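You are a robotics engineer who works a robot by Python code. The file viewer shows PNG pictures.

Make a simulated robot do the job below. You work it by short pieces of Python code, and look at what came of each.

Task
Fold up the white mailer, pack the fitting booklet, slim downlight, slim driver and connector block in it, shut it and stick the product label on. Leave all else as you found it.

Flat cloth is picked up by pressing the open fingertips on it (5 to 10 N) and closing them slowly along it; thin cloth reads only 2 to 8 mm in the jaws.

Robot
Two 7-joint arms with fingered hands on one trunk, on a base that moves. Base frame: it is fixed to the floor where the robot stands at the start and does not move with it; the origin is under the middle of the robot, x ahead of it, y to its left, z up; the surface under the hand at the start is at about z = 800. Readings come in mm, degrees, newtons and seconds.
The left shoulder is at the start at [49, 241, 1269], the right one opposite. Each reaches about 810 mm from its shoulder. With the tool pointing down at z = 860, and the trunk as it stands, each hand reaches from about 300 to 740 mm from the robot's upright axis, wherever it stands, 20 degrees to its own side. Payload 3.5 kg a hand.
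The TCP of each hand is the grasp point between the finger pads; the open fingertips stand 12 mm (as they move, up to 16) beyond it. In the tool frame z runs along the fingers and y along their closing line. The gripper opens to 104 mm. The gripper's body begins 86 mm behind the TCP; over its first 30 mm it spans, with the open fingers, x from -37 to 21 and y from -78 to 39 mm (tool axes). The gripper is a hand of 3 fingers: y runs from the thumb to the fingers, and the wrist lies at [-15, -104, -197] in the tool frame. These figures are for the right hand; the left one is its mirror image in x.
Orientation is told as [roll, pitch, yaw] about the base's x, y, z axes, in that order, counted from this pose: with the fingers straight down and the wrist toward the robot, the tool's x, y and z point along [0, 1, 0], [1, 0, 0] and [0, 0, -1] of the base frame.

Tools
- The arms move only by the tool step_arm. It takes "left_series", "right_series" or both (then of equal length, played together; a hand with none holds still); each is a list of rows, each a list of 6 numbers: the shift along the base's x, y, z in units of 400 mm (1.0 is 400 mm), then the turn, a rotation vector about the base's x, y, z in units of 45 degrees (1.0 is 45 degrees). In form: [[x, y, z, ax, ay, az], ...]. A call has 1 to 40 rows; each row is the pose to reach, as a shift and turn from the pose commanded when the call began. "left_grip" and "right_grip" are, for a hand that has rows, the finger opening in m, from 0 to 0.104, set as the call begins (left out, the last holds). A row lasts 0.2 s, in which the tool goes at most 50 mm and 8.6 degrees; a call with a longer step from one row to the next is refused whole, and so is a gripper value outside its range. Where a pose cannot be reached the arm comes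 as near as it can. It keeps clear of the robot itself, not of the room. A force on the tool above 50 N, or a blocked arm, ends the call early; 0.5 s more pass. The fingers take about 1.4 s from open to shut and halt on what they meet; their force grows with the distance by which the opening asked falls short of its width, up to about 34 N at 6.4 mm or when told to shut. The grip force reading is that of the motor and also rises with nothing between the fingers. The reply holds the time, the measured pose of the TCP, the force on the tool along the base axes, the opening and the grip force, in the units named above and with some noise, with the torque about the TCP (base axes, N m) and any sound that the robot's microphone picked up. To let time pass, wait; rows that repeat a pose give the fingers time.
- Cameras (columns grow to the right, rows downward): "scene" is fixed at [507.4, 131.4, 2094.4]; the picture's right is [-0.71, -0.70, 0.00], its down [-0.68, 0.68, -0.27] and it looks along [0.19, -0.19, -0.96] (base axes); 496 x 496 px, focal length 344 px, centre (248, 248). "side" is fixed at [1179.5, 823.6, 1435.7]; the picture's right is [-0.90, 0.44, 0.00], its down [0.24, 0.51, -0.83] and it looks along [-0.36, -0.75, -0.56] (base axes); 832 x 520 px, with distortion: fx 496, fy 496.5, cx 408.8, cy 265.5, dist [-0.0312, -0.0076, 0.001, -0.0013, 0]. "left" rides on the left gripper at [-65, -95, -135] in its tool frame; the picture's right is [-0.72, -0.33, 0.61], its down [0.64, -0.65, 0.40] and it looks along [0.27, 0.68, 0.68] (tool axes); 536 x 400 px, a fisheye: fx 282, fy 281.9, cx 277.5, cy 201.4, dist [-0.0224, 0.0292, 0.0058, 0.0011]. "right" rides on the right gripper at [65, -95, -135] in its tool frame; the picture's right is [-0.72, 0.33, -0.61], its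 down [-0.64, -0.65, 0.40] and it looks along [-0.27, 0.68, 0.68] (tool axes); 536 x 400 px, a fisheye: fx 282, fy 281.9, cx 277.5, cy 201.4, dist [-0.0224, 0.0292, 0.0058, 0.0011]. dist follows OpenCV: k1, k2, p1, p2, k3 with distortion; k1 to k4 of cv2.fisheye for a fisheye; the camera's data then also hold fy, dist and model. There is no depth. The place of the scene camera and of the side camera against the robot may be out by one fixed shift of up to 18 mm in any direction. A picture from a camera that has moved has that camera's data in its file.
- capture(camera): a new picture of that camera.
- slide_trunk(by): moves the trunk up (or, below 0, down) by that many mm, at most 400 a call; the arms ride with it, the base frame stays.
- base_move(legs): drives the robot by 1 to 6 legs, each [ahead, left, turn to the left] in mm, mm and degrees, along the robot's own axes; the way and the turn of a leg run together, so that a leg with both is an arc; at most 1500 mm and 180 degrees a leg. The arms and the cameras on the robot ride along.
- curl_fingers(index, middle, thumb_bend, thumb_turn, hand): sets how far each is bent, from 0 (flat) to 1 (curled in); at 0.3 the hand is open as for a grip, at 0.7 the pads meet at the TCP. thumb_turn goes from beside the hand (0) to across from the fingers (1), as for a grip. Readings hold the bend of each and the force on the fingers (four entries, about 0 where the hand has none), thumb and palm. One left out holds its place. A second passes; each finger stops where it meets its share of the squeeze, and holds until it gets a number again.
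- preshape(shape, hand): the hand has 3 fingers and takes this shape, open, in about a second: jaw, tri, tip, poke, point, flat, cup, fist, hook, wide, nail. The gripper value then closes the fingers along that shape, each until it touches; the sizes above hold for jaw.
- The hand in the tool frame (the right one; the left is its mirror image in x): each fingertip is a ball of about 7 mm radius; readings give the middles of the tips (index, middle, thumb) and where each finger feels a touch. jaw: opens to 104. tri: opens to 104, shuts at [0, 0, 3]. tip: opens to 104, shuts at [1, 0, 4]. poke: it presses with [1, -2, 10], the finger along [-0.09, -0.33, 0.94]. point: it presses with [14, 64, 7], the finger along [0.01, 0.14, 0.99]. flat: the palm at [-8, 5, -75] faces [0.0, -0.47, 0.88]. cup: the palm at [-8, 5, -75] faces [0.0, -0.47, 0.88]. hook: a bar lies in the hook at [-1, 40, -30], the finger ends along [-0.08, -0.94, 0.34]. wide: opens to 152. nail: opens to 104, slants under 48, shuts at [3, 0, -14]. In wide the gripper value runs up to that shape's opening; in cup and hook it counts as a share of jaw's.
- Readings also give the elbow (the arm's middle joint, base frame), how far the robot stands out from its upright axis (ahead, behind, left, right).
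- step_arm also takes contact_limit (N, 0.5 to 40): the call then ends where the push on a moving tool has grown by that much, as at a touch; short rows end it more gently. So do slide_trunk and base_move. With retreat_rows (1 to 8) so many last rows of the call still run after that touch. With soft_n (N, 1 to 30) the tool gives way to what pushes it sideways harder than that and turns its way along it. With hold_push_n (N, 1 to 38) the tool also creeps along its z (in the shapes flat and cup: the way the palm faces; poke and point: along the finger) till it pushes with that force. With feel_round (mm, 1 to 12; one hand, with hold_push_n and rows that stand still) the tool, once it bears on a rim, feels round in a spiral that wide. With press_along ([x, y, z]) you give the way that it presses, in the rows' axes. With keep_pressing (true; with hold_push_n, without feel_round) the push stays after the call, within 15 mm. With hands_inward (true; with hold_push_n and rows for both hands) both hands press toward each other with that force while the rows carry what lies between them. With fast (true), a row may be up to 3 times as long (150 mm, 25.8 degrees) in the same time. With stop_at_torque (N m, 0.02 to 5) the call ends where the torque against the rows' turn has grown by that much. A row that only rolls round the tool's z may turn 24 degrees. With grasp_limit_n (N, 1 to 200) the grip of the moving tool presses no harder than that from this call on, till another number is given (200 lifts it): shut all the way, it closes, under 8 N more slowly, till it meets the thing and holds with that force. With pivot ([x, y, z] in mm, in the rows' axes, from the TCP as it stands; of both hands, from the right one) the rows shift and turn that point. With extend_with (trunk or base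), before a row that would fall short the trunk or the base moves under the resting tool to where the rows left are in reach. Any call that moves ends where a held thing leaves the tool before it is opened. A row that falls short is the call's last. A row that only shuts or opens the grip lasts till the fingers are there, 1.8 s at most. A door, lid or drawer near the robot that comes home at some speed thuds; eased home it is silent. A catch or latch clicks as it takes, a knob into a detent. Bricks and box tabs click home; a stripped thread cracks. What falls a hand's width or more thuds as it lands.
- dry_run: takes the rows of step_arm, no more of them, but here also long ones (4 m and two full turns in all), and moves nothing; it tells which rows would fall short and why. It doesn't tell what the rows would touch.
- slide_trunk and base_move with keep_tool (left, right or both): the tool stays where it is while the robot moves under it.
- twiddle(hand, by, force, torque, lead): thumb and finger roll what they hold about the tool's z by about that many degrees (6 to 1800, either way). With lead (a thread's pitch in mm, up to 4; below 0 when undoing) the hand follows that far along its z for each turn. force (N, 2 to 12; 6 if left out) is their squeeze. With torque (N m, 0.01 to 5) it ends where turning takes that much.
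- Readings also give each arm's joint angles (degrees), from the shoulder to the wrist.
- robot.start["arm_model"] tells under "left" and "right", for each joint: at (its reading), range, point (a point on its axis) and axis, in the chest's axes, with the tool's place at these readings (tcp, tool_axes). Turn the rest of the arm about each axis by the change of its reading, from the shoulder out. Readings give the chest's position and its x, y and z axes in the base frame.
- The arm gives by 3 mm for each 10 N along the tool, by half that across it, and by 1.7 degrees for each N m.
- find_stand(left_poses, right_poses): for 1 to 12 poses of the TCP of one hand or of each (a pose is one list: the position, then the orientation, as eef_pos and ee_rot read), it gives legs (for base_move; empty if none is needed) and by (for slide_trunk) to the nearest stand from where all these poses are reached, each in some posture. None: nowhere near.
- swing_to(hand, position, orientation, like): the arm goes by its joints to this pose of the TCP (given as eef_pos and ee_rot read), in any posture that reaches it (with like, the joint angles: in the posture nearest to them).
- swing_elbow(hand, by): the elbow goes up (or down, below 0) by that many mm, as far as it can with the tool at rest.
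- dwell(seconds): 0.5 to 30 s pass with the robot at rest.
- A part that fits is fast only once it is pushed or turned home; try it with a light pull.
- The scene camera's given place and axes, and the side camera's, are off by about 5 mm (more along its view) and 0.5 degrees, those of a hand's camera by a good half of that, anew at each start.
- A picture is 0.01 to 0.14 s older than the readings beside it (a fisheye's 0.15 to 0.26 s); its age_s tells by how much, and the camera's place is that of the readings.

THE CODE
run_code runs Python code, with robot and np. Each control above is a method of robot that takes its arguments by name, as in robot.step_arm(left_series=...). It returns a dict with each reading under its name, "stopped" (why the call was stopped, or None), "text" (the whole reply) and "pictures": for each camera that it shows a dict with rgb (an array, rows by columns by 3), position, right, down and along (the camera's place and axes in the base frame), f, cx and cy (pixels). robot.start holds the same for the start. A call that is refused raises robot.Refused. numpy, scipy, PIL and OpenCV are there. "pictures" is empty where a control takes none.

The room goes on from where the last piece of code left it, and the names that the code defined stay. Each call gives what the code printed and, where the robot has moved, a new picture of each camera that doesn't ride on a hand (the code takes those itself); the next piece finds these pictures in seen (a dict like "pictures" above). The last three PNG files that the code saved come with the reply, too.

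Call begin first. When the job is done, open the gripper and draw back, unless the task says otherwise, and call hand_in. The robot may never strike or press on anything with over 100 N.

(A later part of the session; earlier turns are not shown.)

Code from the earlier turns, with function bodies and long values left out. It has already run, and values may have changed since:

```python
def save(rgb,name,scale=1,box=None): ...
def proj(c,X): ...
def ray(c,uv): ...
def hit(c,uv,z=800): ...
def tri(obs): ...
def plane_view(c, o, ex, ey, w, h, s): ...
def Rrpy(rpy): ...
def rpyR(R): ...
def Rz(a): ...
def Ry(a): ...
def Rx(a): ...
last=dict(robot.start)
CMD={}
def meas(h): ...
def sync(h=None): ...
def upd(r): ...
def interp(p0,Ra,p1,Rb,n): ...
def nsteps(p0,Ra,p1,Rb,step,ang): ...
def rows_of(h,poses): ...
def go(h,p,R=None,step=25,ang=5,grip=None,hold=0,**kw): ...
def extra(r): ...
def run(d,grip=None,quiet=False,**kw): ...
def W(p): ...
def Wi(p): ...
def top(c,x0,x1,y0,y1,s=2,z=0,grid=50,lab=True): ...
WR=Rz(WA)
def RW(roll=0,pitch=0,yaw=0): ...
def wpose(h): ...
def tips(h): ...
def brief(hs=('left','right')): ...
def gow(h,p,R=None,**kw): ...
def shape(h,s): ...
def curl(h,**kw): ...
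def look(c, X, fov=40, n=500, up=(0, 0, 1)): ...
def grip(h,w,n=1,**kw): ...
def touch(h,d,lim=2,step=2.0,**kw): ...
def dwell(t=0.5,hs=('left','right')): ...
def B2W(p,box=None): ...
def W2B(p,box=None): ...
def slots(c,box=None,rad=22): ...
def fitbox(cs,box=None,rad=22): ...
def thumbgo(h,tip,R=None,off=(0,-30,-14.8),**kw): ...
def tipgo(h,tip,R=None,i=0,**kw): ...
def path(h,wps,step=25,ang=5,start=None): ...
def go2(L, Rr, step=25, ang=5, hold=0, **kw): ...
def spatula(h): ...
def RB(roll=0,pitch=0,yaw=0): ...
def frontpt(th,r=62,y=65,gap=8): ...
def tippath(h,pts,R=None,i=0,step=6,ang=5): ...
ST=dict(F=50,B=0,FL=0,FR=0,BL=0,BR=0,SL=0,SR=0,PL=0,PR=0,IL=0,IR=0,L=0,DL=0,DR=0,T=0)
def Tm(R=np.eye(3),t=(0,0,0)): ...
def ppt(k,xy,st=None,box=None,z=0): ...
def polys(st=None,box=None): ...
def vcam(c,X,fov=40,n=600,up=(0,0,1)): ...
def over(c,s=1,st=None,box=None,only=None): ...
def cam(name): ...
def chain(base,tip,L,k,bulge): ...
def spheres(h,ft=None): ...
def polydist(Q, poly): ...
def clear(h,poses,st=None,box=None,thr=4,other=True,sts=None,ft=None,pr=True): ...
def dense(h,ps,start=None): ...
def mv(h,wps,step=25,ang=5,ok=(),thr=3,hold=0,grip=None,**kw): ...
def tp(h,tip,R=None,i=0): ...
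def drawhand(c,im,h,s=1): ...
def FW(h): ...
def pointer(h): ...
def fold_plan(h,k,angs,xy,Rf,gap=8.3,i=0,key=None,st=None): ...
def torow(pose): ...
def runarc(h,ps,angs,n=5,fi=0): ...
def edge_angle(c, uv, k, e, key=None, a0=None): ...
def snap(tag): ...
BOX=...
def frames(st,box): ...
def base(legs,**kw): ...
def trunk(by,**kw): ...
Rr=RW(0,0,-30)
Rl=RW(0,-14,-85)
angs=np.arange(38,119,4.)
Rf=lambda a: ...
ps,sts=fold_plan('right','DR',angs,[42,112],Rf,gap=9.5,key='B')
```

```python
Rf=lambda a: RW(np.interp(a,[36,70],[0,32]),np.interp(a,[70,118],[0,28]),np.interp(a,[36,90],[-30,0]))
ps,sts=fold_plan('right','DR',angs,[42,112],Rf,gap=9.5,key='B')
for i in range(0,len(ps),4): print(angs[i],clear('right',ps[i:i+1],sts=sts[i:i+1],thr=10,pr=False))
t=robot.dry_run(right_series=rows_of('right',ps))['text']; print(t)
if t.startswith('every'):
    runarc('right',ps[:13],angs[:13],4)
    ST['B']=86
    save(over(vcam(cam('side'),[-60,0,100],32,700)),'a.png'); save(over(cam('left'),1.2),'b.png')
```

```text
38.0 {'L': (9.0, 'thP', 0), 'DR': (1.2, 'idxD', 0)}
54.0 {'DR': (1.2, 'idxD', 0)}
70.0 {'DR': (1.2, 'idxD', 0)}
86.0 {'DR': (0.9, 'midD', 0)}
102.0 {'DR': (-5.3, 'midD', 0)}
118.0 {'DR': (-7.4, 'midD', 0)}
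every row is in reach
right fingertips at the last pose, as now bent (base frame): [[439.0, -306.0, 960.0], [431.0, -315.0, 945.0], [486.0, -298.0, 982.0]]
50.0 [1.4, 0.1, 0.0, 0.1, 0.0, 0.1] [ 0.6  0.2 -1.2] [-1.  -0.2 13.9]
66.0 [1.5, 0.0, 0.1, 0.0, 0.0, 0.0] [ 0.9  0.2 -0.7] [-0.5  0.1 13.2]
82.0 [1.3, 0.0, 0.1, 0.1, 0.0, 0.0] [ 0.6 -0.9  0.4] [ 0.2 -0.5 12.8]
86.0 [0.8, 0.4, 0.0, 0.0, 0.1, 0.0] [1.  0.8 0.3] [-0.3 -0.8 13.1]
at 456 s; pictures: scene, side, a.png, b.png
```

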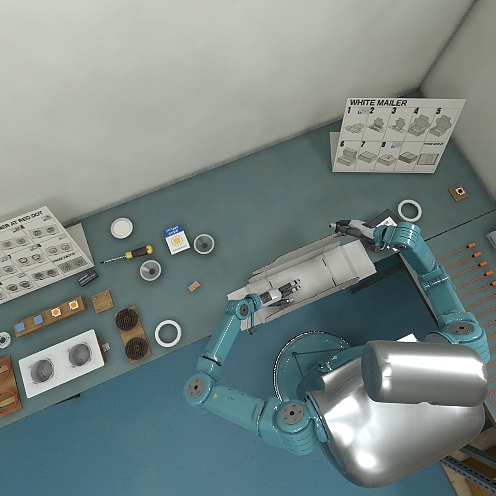

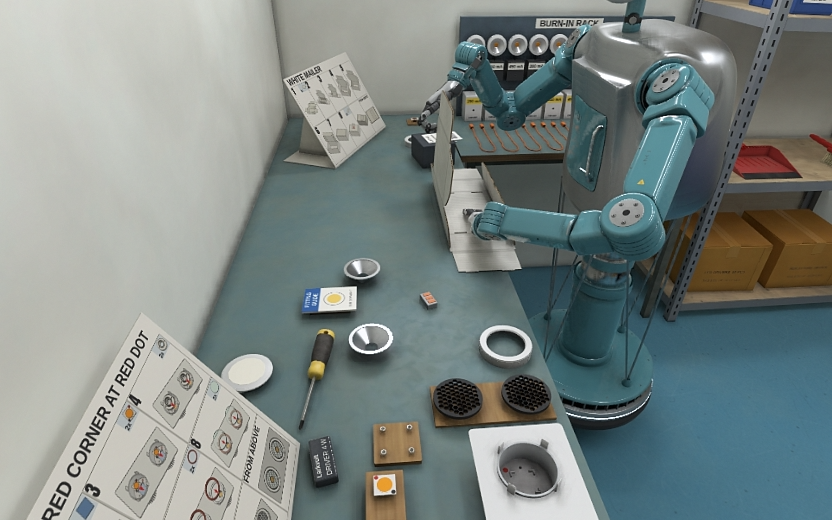

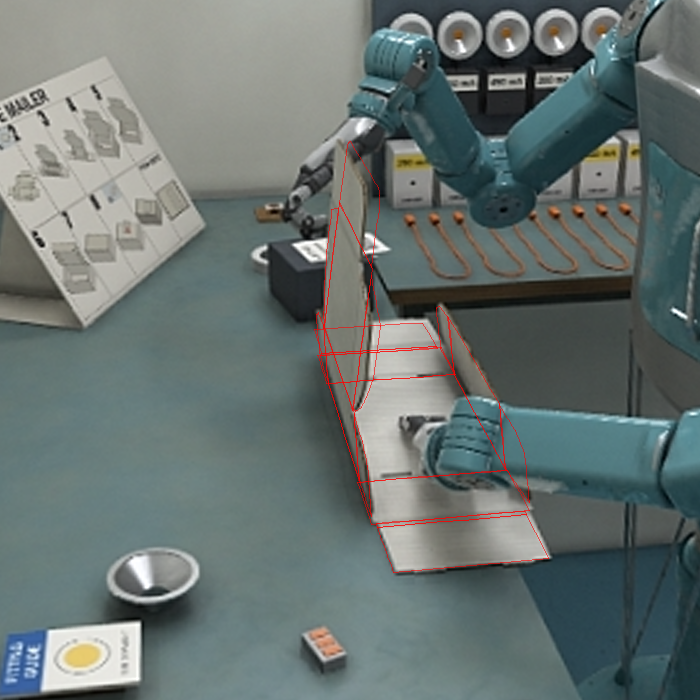

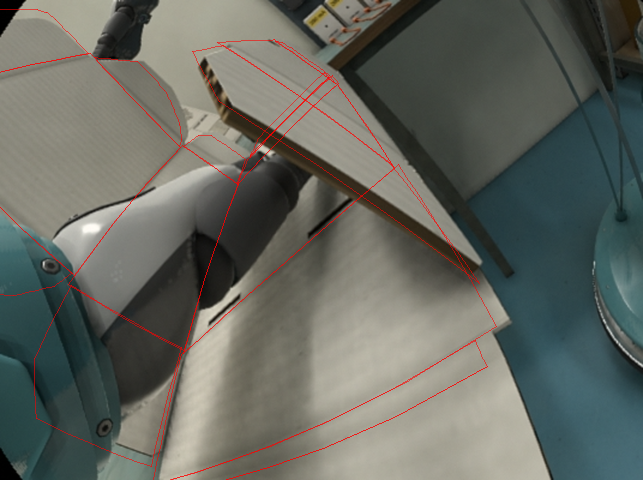

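```python
runarc('right',ps[13:20],angs[13:20],4)
upd(robot.dwell(seconds=3))
a1=over(vcam(cam('side'),[-90,0,100],30,650),st=dict(ST,B=118,L=8))
run({'right':ps[:20][::-1][1:11]})
ST.update(B=88,L=1,DR=0)
a2=over(vcam(cam('side'),[-90,0,100],30,650))
save(np.hstack([a1,a2]),'a.png'); save(over(cam('left'),1.2),'b.png')
```

```text
102.0 [0.0, 1.1, 0.1, 0.0, 0.0, 0.1] [ 1.2 -0.2 -0.8] [-0.5 -0.9 14.2]
114.0 [0.0, 1.2, 0.0, 0.0, 0.0, 0.1] [1.  0.2 0.8] [-0.5  0.1 13.4]
  right [-40.3, -146.6, 163.9] [31.8, 2.6, -8.9] F [0.5, -1.0, -0.5] w 32.7 ff [0.0, 0.0, 0.0, 0.1, 0.0, 0.0] tips [[-16.6, -155.1, 185.2], [-16.5, -167.5, 170.6], [13.8, -136.3, 223.6]]
at 463 s; pictures: scene, side, a.png, b.png
```

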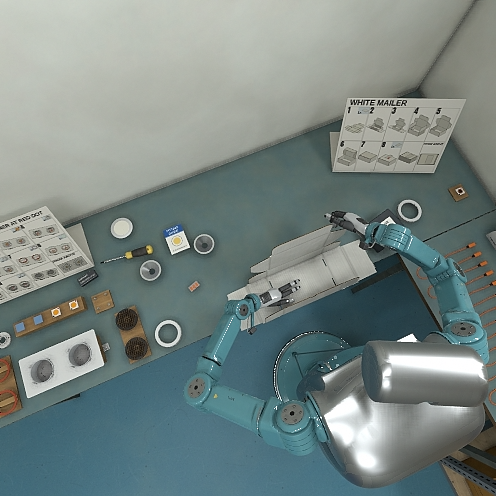

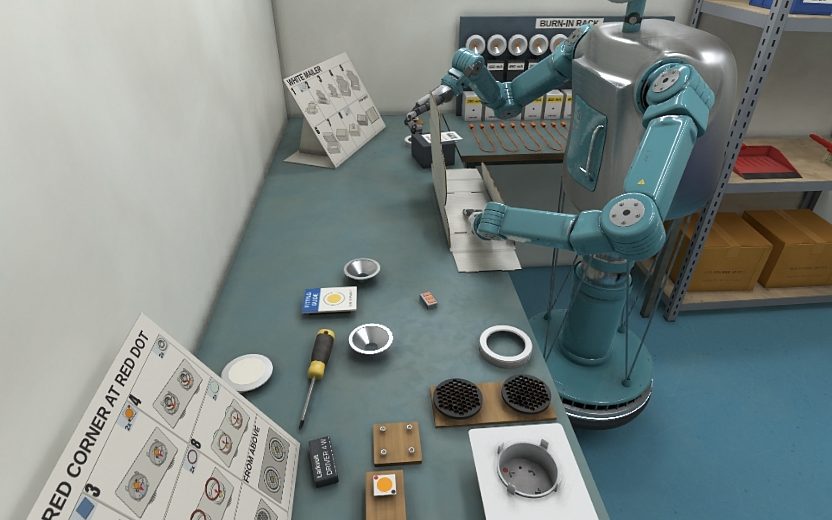

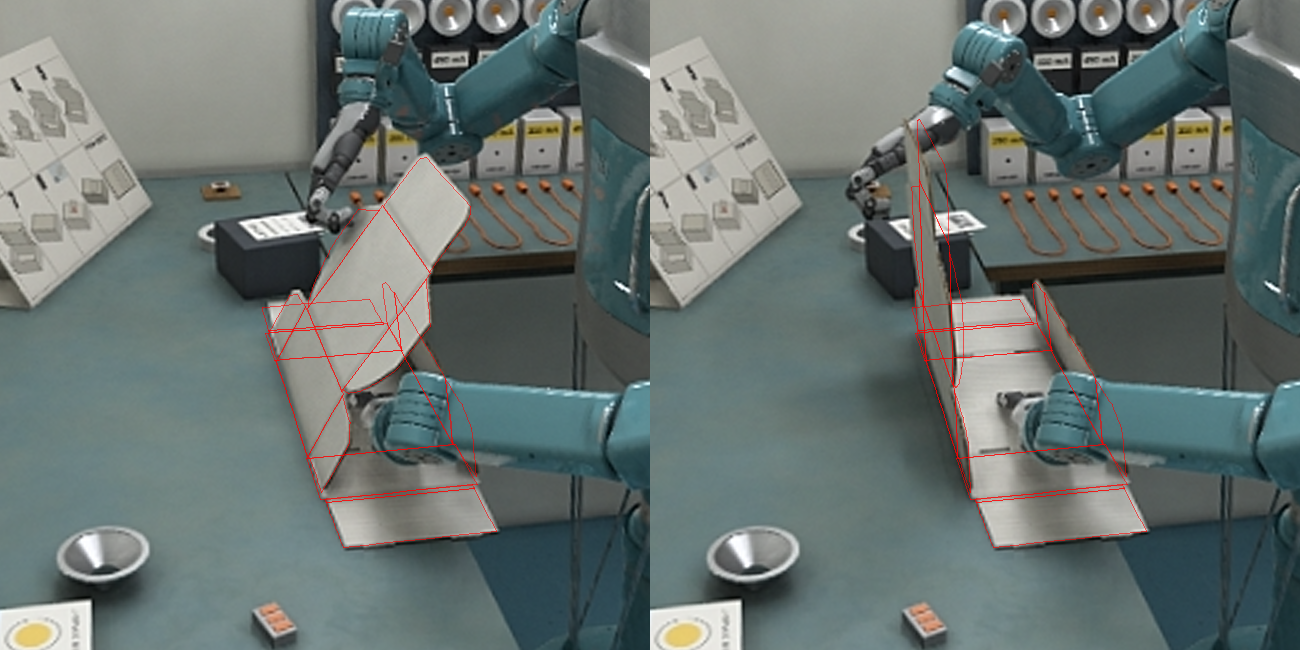

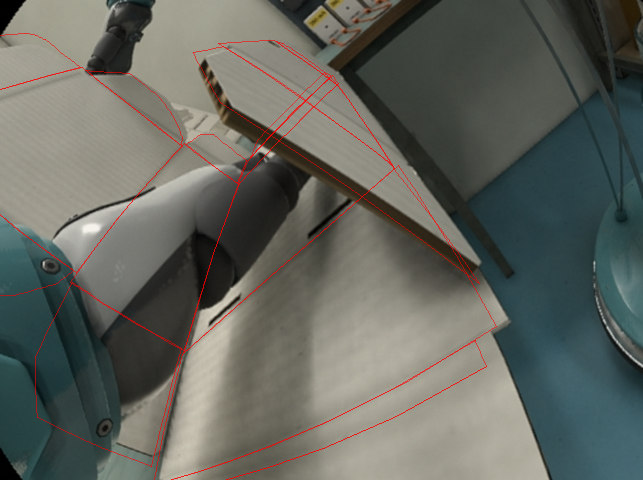

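```python
ST.update(B=86.5,L=0)
mv('right',[(Wi(CMD['right'][0])+[15,-50,10],None),(Wi(CMD['right'][0])+[0,-110,30],RW(10,5,20)),([-170,-270,190],RW(0,10,60))])
shape('right','flat');shape('right','flat')
cr=cam('right'); save(over(cr,1.6),'a.png')
def contact_plan(h,k,angs,xy,Rf,side=-1,i=0,key=None,st=None,extra_=0):
    # put fingertip i at panel point xy, then shift along the panel normal till the nearest fingertip touches
    sts=[dict(ST if st is None else st,**{key or k:a}) for a in angs]; ps=[]; ft=np.array(last[h+'_fingertips'])
    for a,s in zip(angs,sts):
        R=Rf(a) if callable(Rf) else Rf; q=xy(a) if callable(xy) else xy
        M=frames(s,BOX)[k]; n=M[:3,2]*side
        p,_=tp(h,ppt(k,q,s),R,i); T=Wi(W(p)+ft[:2]@R.T)
        d=((T-M[:3,3])@n).min(); ps.append((W(p+n*(8.3-d+extra_)),R))
    return ps,sts
angs=np.arange(110,79,-3.)
for R in (RW(0,30,80),RW(0,30,100),RW(0,40,60)):
    ps,sts=contact_plan('right','F',angs,[60,75],R,side=1)
    print(clear('right',ps,sts=sts,thr=10,pr=False),robot.dry_run(right_series=rows_of('right',ps))['text'].split('\n')[0])
```

```text
right [-171.5, -269.7, 189.0] [-0.2, 10.1, 60.0] F [0.1, -0.9, -0.9] w 32.7 ff [0.1, 0.0, 0.0, 0.0, 0.0, 0.0] tips [[-164.8, -242.3, 206.0], [-148.4, -249.9, 199.8], [-185.7, -197.0, 222.5]]
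{'F': (-7.8, 'idxM', 0)} every row is in reach
{'F': (-6.4, 'idxM', 0)} every row is in reach
{'F': (-7.3, 'idxM', 0)} every row is in reach
at 470 s; pictures: scene, side, a.png
```

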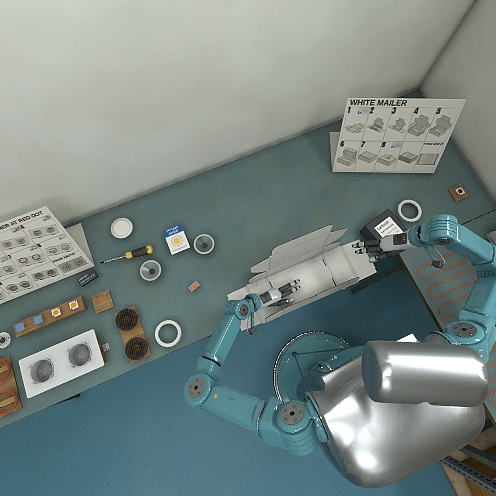

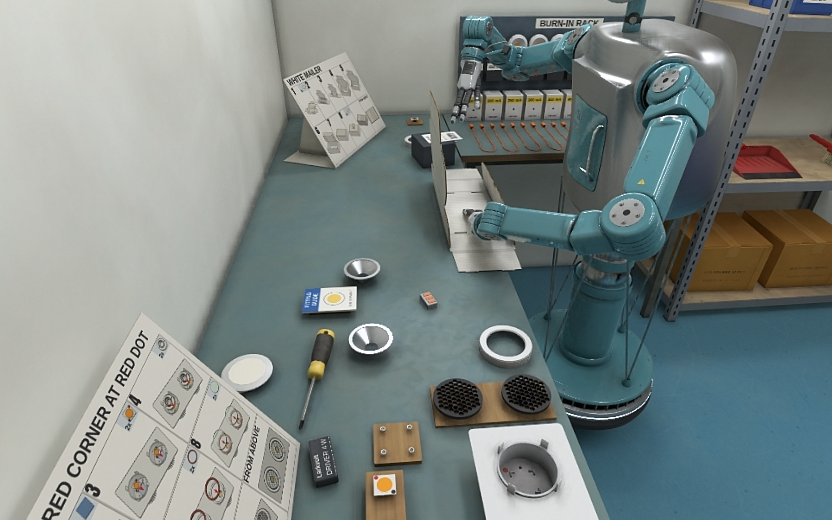

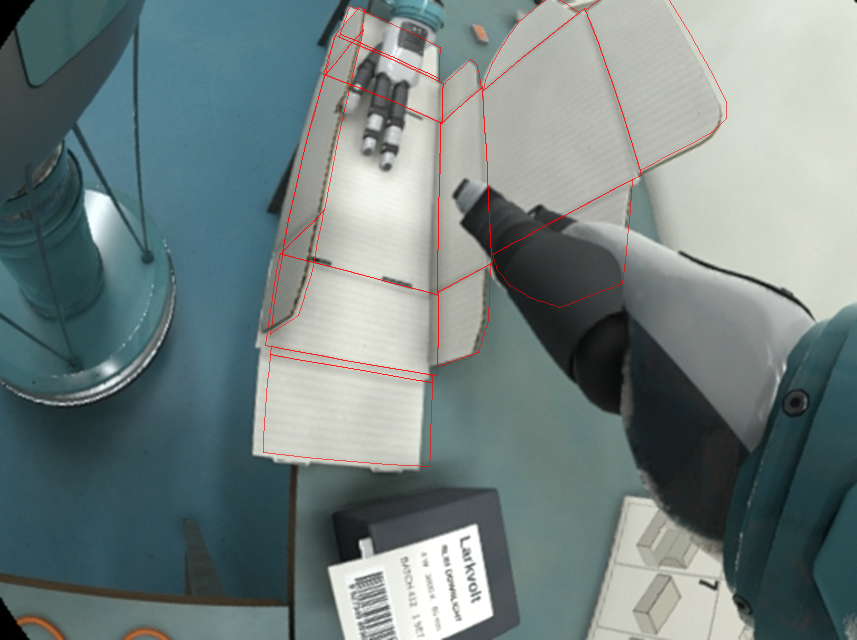

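```python
cl=cam('left'); b=fitbox([cl,cr],BOX); print(b)
if b is not None: BOX=b
print(edge_angle(cr,(322/1.6,205/1.6),'F',[(78,-100),(78,100)]),edge_angle(cr,(340/1.6,125/1.6),'F',[(78,-100),(78,100)]))
R=RW(0,25,95)
angs=np.arange(98,80,-3.)
ps,sts=contact_plan('right','F',angs,[66,75],R,side=1,extra_=1)
print(clear('right',ps,sts=sts,thr=10,pr=False))
p,_=torow(ps[0]); mv('right',[(p+[14,-10,50],R),(p+[14,0,0],R)],step=15)
runarc('right',ps,angs,6)
mv('right',[(p+[14,0,0],R),(p+[14,-20,50],R)],step=8,ok=('F','FR'))
ST['F']=89; cr=cam('right'); save(over(cr,2),'a.png')
```

```text
[(0, [-97.6, 102.3]), (2, [-96.2, -122.8])]
[-137.40688091  -10.52624988    0.37643772]
101.8 103.3
{'F': (-0.2, 'idxD', 0)}
  right [-163.7, -179.5, 80.5] [-0.2, 24.9, 94.9] F [-0.5, -0.4, 0.1] w 96.1 ff [0.0, 0.1, 0.0, 0.0, 0.0, 0.1] tips [[-182.4, -82.6, 62.9], [-162.5, -75.2, 54.4], [-210.4, -112.3, 98.9]]
83.0 [0.8, 0.1, 0.0, 0.0, 0.0, 0.0] [ 0.6 -0.3  0.6] [ 0.3 -0.3 13.4]
  clearance right {'F': (-7.0, 'idxD', 2)} of 22
  right [-164.0, -202.9, 130.3] [-0.2, 24.8, 94.9] F [0.5, 0.1, -0.1] w 0.0 ff [0.0, 0.1, 0.1, 0.1, 0.0, 0.0] tips [[-182.9, -111.0, 109.8], [-162.7, -98.6, 104.4], [-210.6, -135.7, 148.8]]
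at 477 s; pictures: scene, side, a.png
```

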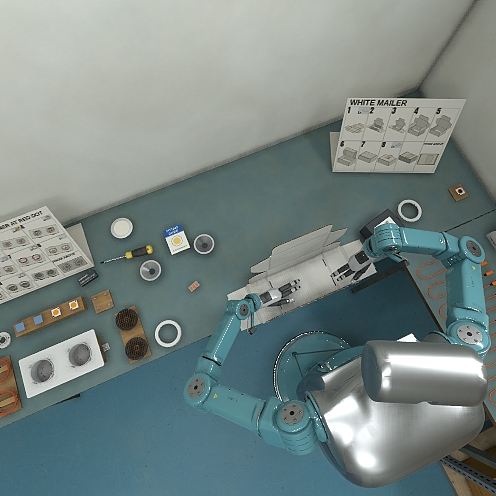

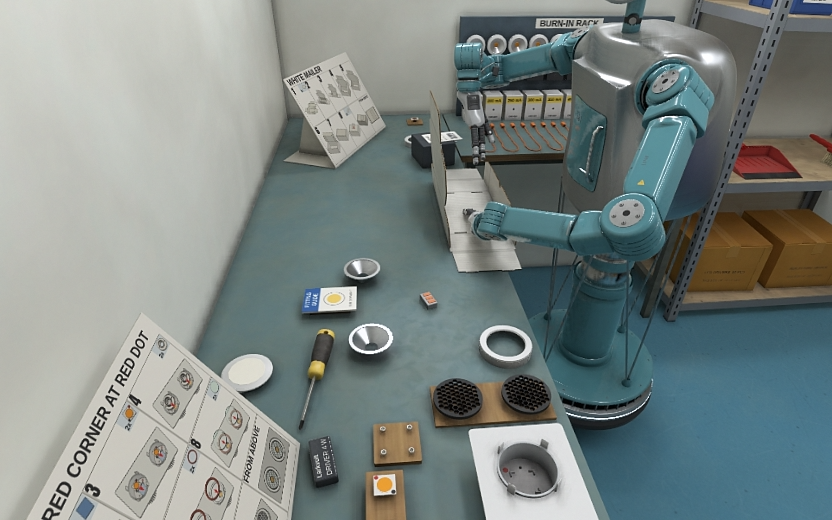

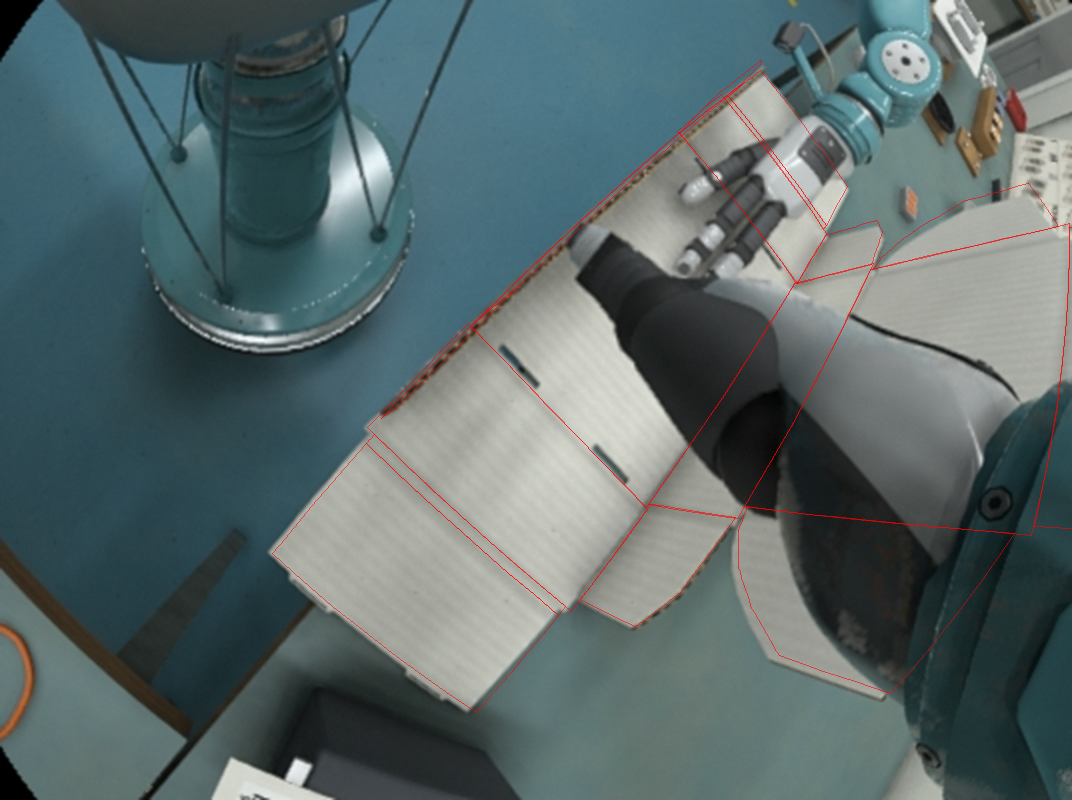

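```python
ST['F']=90.5
angs=np.arange(-14,123,6.8)
Rf=lambda a: RW(0,5,np.interp(a,[0,90],[55,92]))
ps,sts=contact_plan('right','FR',angs,[54,-34],Rf,i=1)
print(clear('right',ps,sts=sts,thr=10,pr=False),robot.dry_run(right_series=rows_of('right',ps))['text'].split('\n')[0])
p,R=torow(ps[0]); mv('right',[(Wi(CMD['right'][0])+[-60,-20,0],None),(p+[-10,-10,70],R),(p,R)],step=20)
runarc('right',ps[1:],angs[1:],5)
upd(robot.dwell(seconds=2))
run({'right':ps[::-1][1:8]},quiet=True)
ST['FR']=90
gow('right',Wi(CMD['right'][0])+[0,-25,40],step=15)
cr=cam('right'); save(over(cr,2),'a.png')
```

```text
{'FR': (-0.0, 'idxD', 20)} right hand would fall short: row 1, 2, 3 (row 1: joint 4 at its end (1 is at the shoulder); short by 64.0 mm and 14.0 degrees; another posture of the arm reaches the last pose; with extend_with the robot looks for a place from which the rows are in reach)
  >> right hand out of reach, approached as far as the arm can: row 7 (row 7: joint 4 at its end (1 is at the shoulder); short by 4.0 mm and 1.0 degrees)
  right [-253.7, -235.4, 119.6] [-1.6, 19.0, 82.6] F [-0.7, 0.5, -0.1] w 0.0 ff [0.1, 0.0, 0.1, 0.1, 0.1, 0.0] tips [[-252.9, -140.0, 108.3], [-230.5, -131.6, 104.6], [-286.4, -162.3, 144.2]]
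Traceback (most recent call last):
  File "code54", line 8, in <module>
    runarc('right',ps[1:],angs[1:],5)
    ~~~~~~^^^^^^^^^^^^^^^^^^^^^^^^^^^
  File "code32", line 7, in runarc
    r=run({h:ps[i:i+n]},quiet=True); print(angs[min(i+n,len(angs))-1],last[h+'_finger forces'],FW(h),FW(oh))
  File "code4", line 26, in run
    r=upd(robot.step_arm(**a)); extra(r)
          ~~~~~~~~~~~~~~^^^^^
Refused: row 1 steps farther than a row can; nothing moved
at 479 s; pictures: scene, side
```

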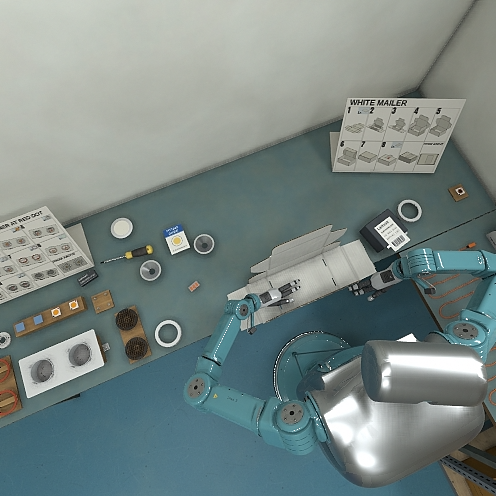

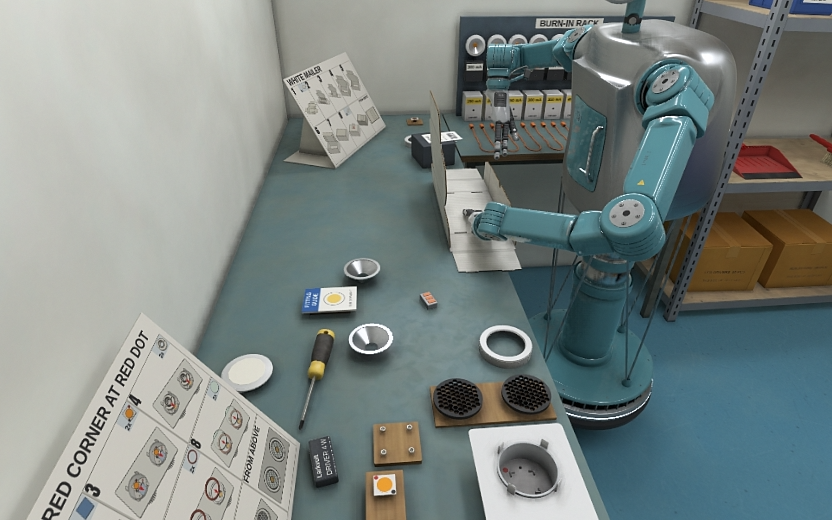

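```python
def reach(h,ps):
    out=[]
    t=robot.dry_run(**{h+'_series':rows_of(h,ps[::max(1,int(np.ceil(len(ps)/38)))]+[ps[-1]])})['text'].split('\n')[0]
    return t
def mv(h,wps,step=25,ang=5,ok=(),thr=3,hold=0,grip=None,**kw):
    ps=path(h,wps,step,ang); res=clear(h,dense(h,ps),thr=thr)
    bad={k:v for k,v in res.items() if k not in ok and not (v[2]==0 and v[0]>-4)}
    if bad: raise Exception('would touch %s'%bad)
    t=reach(h,ps)
    if not t.startswith('every'): raise Exception(t)
    r=run({h:ps+[ps[-1]]*hold},grip={h:grip} if grip is not None else None,**kw)
    if 'contact_limit' not in kw and np.linalg.norm(meas(h)[0]-ps[-1][0])>20: raise Exception('fell short')
    return r
holdL=CMD['left']
gow('left',Wi(holdL[0])+[0,12,45],step=6)
base([[-90,-5,0]],keep_tool='both'); brief()
go('left',holdL[0]+WR@[0,2,22],holdL[1],step=10); go('left',holdL[0],holdL[1],step=3,hold=1)
ps,sts=contact_plan('right','FR',angs,[54,-34],Rf,i=1)
print(reach('right',ps))
```

```text
left [-140.7, 116.5, -6.1] [0.1, -13.7, -85.1] F [0.7, -0.5, -0.3] w 0.0 ff [0.1, 0.0, 0.1, 0.0, 0.1, 0.0] tips [[-145.0, 27.9, 40.8], [-121.3, 19.6, 36.7], [-176.1, 70.4, 52.2]]
base [-650.7   -9.9    0. ] 0.10000000000000142
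  left [-142.3, 115.0, -5.2] [0.1, -13.8, -85.2] F [0.8, -0.6, -0.2] w 0.0 ff [0.0, 0.0, 0.1, 0.0, 0.1, 0.0] tips [[-146.7, 26.5, 41.9], [-122.8, 18.0, 39.6], [-177.7, 69.0, 53.1]]
  right [-253.7, -234.7, 119.8] [-1.5, 19.3, 82.6] F [-0.1, -0.6, 0.9] w 0.0 ff [0.1, 0.0, 0.1, 0.0, 0.0, 0.0] tips [[-252.8, -139.3, 108.1], [-230.5, -130.9, 104.2], [-286.3, -161.4, 144.2]]
  left [-141.1, 104.7, -27.2] [0.0, -13.7, -85.2] F [0.2, 0.7, -0.4] w 0.0 ff [0.0, 0.0, 0.0, 0.0, 0.0, 0.1] tips [[-145.5, 16.1, 19.7], [-121.6, 7.7, 17.5], [-176.5, 58.7, 31.1]]
  left [-140.8, 101.1, -42.1] [0.1, -16.0, -85.1] F [-1.1, 2.0, 8.2] w 0.0 ff [3.7, 5.5, 0.0, 0.1, 0.0, 0.1] tips [[-145.6, 14.8, 9.3], [-121.7, 4.0, 9.1], [-176.3, 57.3, 17.8]]
every row is in reach
at 487 s; pictures: scene, side
```

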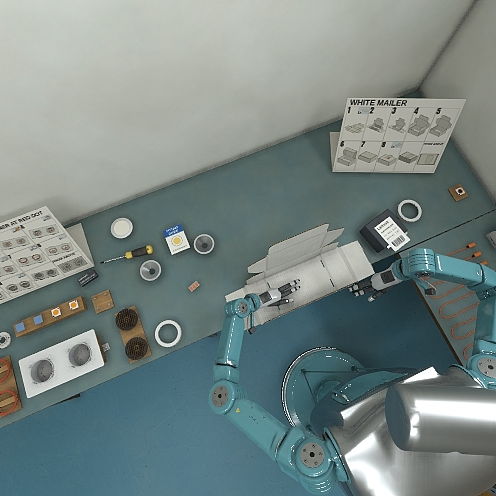

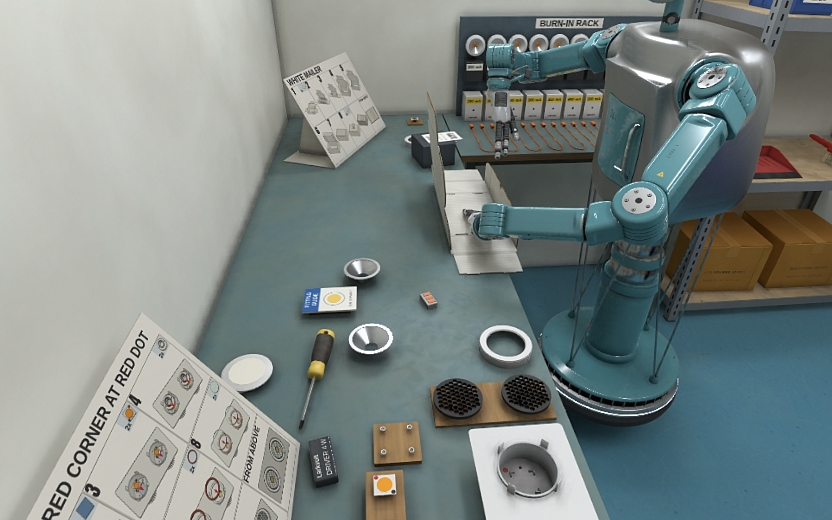

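```python
cl=cam('left');cr=cam('right'); b=fitbox([cl,cr],BOX); print(b)
if b is not None: BOX=b
save(over(cr,2),'a.png'); save(over(vcam(cam('side'),[-110,0,100],30,700)),'b.png')
```

```text
[(0, [-97.6, 108.8]), (1, [-175.8, 109.0])]
[-137.02945423   -2.09638801   -0.17337806]
at 487 s; pictures: a.png, b.png
```

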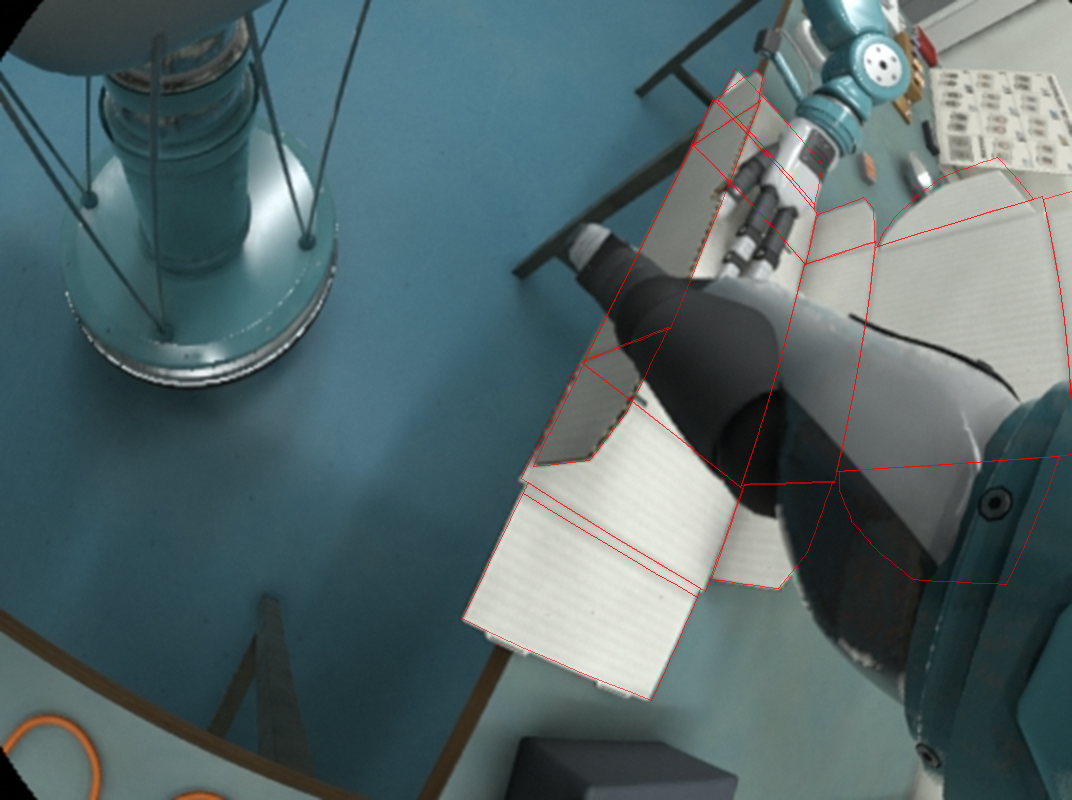

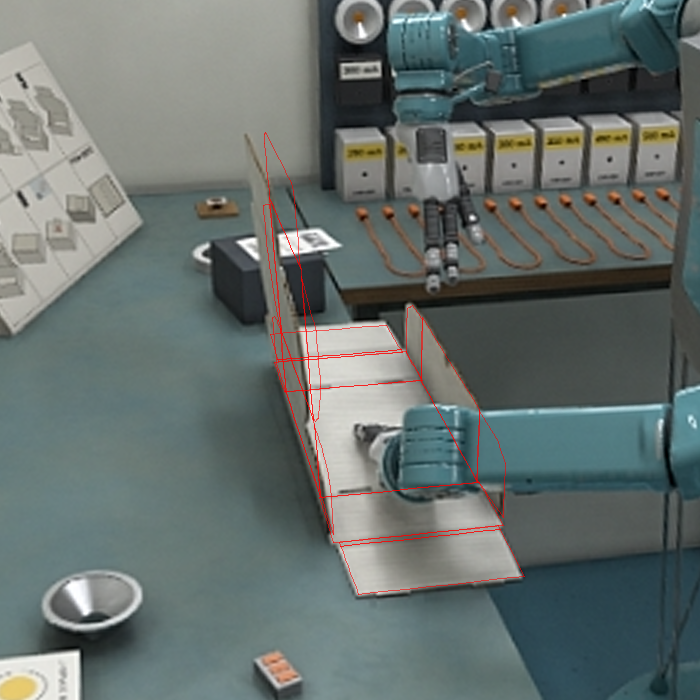

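```python
ST['B']=83
ps,sts=contact_plan('right','FR',angs,[54,-34],Rf,i=1)
p,R=torow(ps[0]); mv('right',[(p+[-10,-10,70],R),(p,R)],step=20)
runarc('right',ps[1:],angs[1:],5)
upd(robot.dwell(seconds=2))
run({'right':ps[::-1][1:8]},quiet=True)
ST['FR']=90
gow('right',Wi(CMD['right'][0])+[0,-25,40],step=15)
cr=cam('right'); save(over(cr,2),'a.png');save(over(vcam(cam('side'),[-110,0,100],30,700)),'b.png')
```

```text
right [-305.4, -247.3, 26.6] [0.1, 4.9, 54.6] F [-0.8, -0.7, 0.5] w 0.0 ff [0.0, 0.0, 0.0, 0.1, 0.0, 0.1] tips [[-259.4, -163.9, 39.1], [-235.4, -166.5, 37.5], [-303.4, -174.6, 68.4]]
20.0 [0.1, 2.5, 0.0, 0.1, 0.0, 0.0] [-1.9  0.3  0.9] [ 1.4 -0.4 10.6]
54.0 [0.1, 7.2, 0.0, 0.1, 0.0, 0.0] [-5.1 -5.3  2.1] [ 5.8  2.  11.3]
88.0 [0.0, 4.2, 0.0, 0.1, 0.1, 0.0] [-2.9 -1.9  2.8] [ 4.7  3.  12.6]
122.0 [0.0, 4.9, 0.1, 0.0, 0.1, 0.0] [-2.4 -3.7  2.9] [ 2.5  4.  10.6]
  right [-181.3, -271.1, 65.3] [-0.3, 4.7, 85.6] F [-0.2, 0.0, -0.2] w 0.0 ff [0.0, 0.0, 0.0, 0.1, 0.0, 0.0] tips [[-184.3, -175.5, 79.5], [-161.4, -165.7, 76.2], [-217.4, -207.9, 107.0]]
at 502 s; pictures: scene, side, a.png, b.png
```

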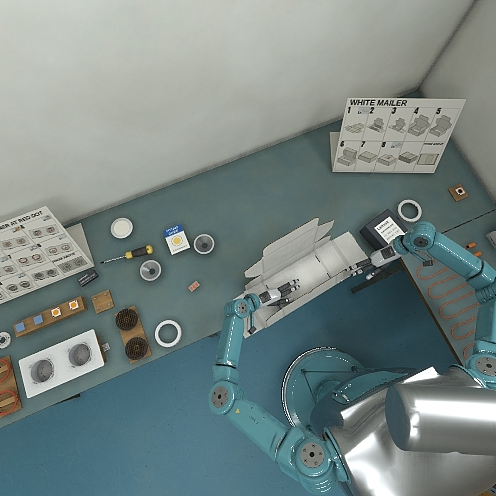

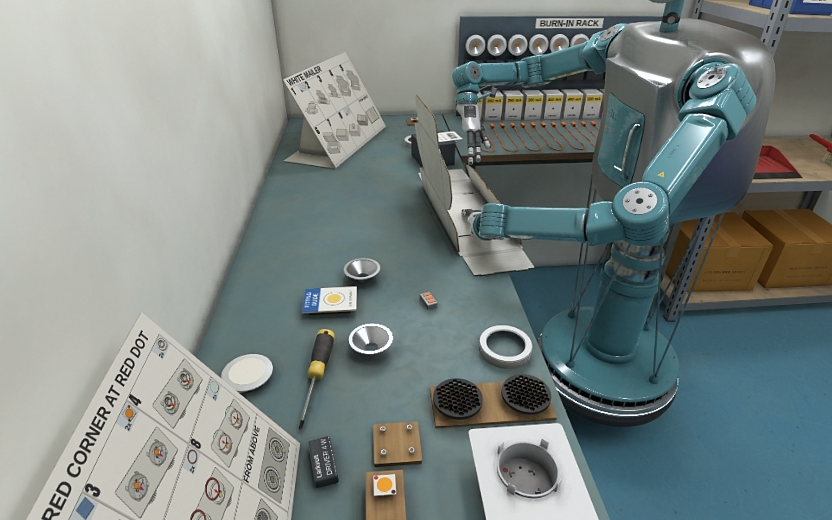

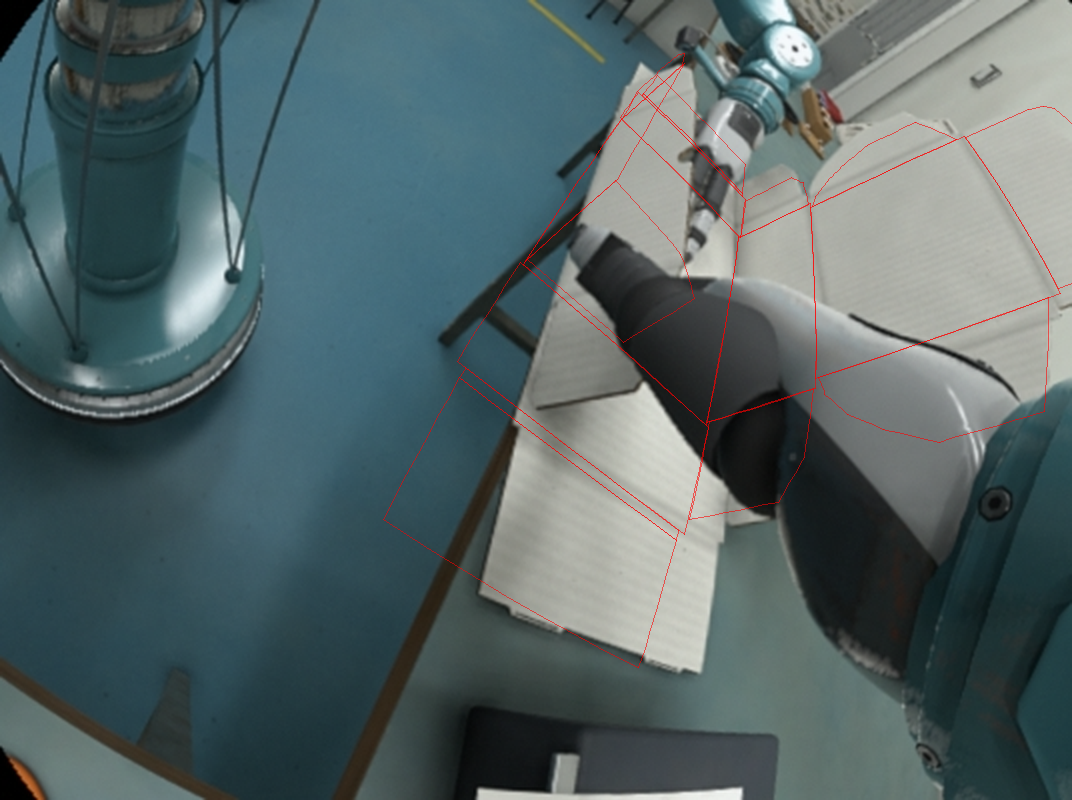

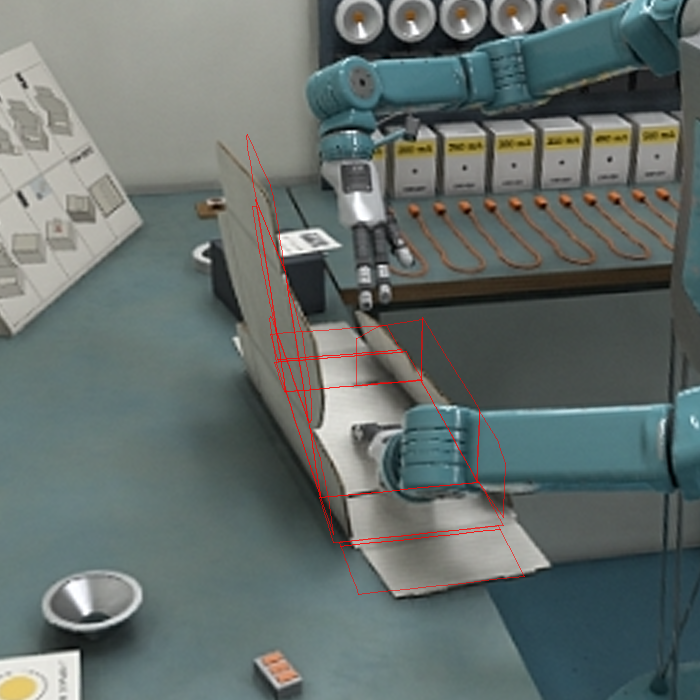

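```python
gow('right',Wi(CMD['right'][0])+[-10,-10,90],RW(0,0,60),step=20)
cl=cam('left');cr=cam('right'); b=fitbox([cl,cr],[-134,-2,11]); print(b)
if b is not None: BOX=b
ST.update(F=115,FR=0,FL=0)
save(over(cr,2),'a.png'); save(over(cl,1.4),'b.png')
```

```text
right [-192.3, -277.4, 155.6] [0.0, -0.3, 59.9] F [-0.4, 0.0, 0.1] w 0.0 ff [0.0, 0.0, 0.0, 0.0, 0.0, 0.0] tips [[-154.2, -191.4, 178.1], [-130.3, -190.8, 174.8], [-199.1, -208.2, 202.6]]
[(0, [-103.7, 115.7]), (1, [-181.5, 105.4]), (2, [-68.9, -104.4])]
[-125.92431827    0.31921954    8.50688959]
at 504 s; pictures: scene, side, a.png, b.png
```

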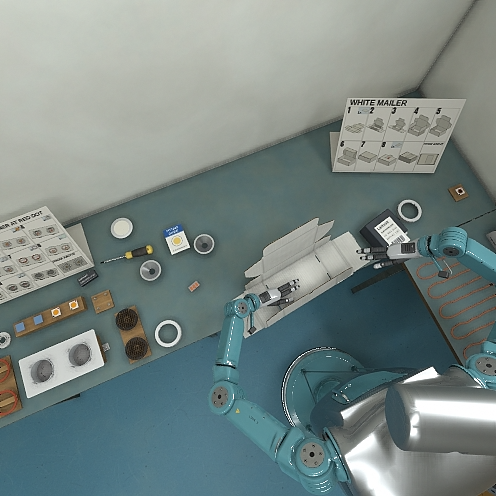

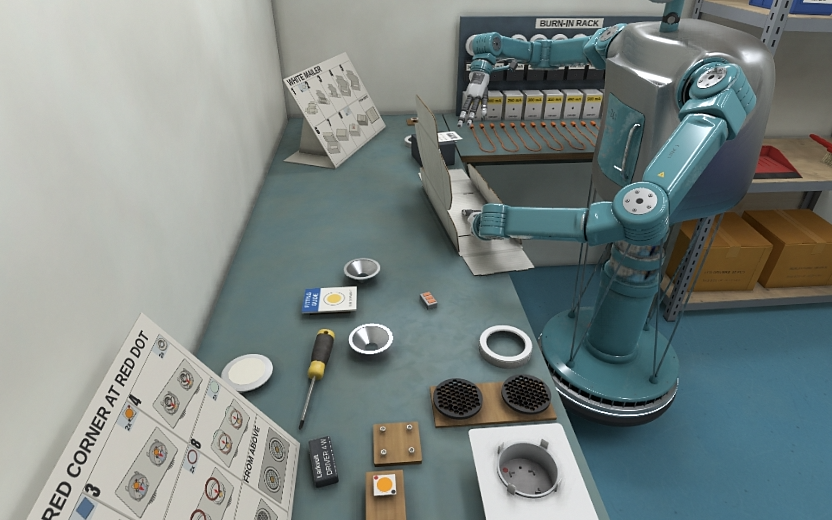

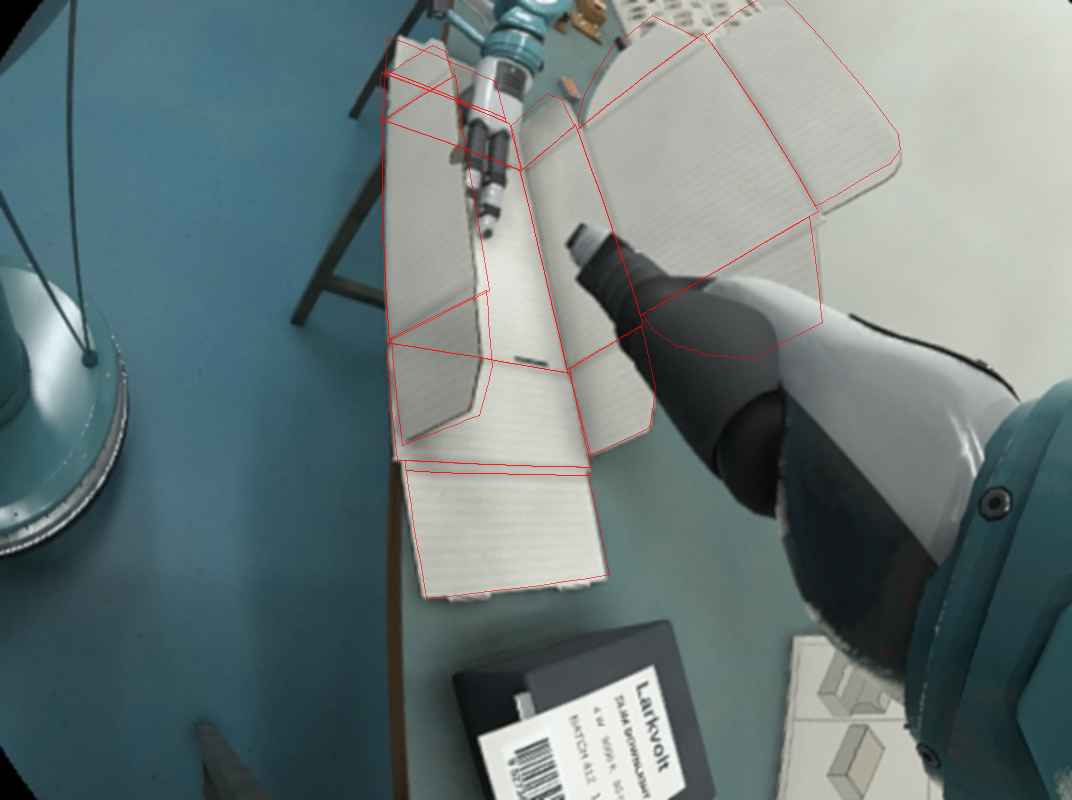

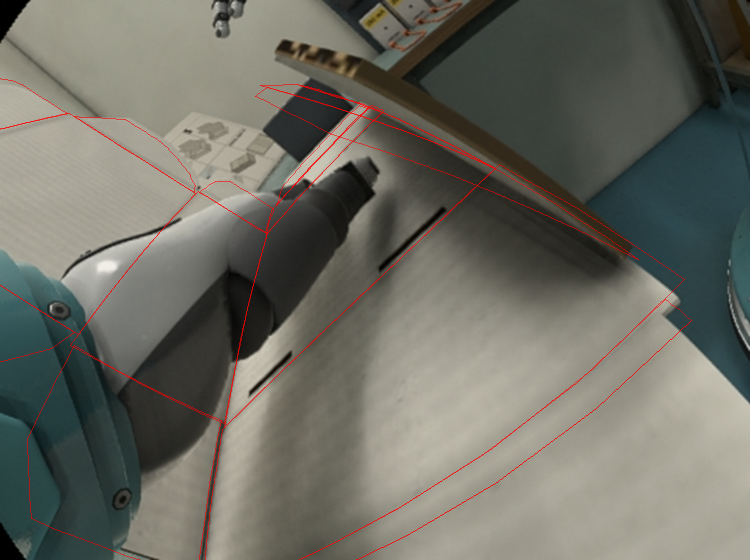

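```python
ST.update(F=111,B=82)
p=Wi(CMD['left'][0]); gow('left',p+[0,0,20],step=3,quiet=True); gow('left',p+[10,22,20],step=8,quiet=True); gow('left',p+[10,22,-2],step=3,hold=1)
R=RB(0,25,95)
angs=np.arange(111,73,-3.)
ps,sts=contact_plan('right','F',angs,[68,75],R,side=1,extra_=1)
print(clear('right',ps,sts=sts,thr=10,pr=False),reach('right',ps))
p,_=torow(ps[0]); mv('right',[(p+[16,-50,70],R),(p+[16,-5,40],R),(p+[14,0,0],R)],step=15)
runarc('right',ps,angs,7)
ST['F']=84
mv('right',[(Wi(CMD['right'][0])+[22,3,0],R),(Wi(CMD['right'][0])+[22,-30,60],R)],step=8,ok=('F','FR'))
cr=cam('right'); b=fitbox([cam('left'),cr],BOX); print(b); save(over(cr,2),'a.png')
```

```text
left [-129.7, 123.3, -45.1] [0.1, -16.1, -85.1] F [-0.4, 2.3, 10.6] w 0.2 ff [3.8, 6.0, 0.1, 0.0, 0.1, 0.0] tips [[-134.4, 35.4, 7.2], [-109.9, 26.8, 7.0], [-165.2, 79.7, 14.9]]
{'F': (-2.5, 'idxD', 0)} every row is in reach
  right [-109.3, -170.6, 83.4] [-0.0, 24.9, 103.3] F [-0.7, 0.8, 0.4] w 0.0 ff [0.0, 0.0, 0.0, 0.1, 0.0, 0.0] tips [[-140.9, -81.3, 63.9], [-123.3, -67.1, 55.6], [-165.2, -110.9, 101.9]]
93.0 [0.4, 0.0, 0.0, 0.0, 0.0, 0.0] [-0.3  0.2 -0.6] [-0.6  0.9 12.4]
75.0 [1.0, 0.0, 0.0, 0.0, 0.1, 0.0] [1.2 1.1 0.7] [-1.3 -0.6 12.4]
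  clearance right {'F': (-7.5, 'idxD', 0)} of 24
  right [-145.6, -208.5, 150.4] [0.0, 24.9, 103.2] F [-0.6, -0.6, -0.2] w 0.0 ff [0.0, 0.1, 0.1, 0.0, 0.0, 0.1] tips [[-179.9, -116.8, 132.2], [-159.5, -104.9, 122.6], [-201.4, -148.6, 168.9]]
[(0, [-107.8, 118.4]), (1, [-185.5, 108.1]), (2, [-75.1, -104.6]), (3, [-157.2, -115.3])]
[-131.41373798    1.65316515    7.74922766]
at 521 s; pictures: scene, side, a.png
```

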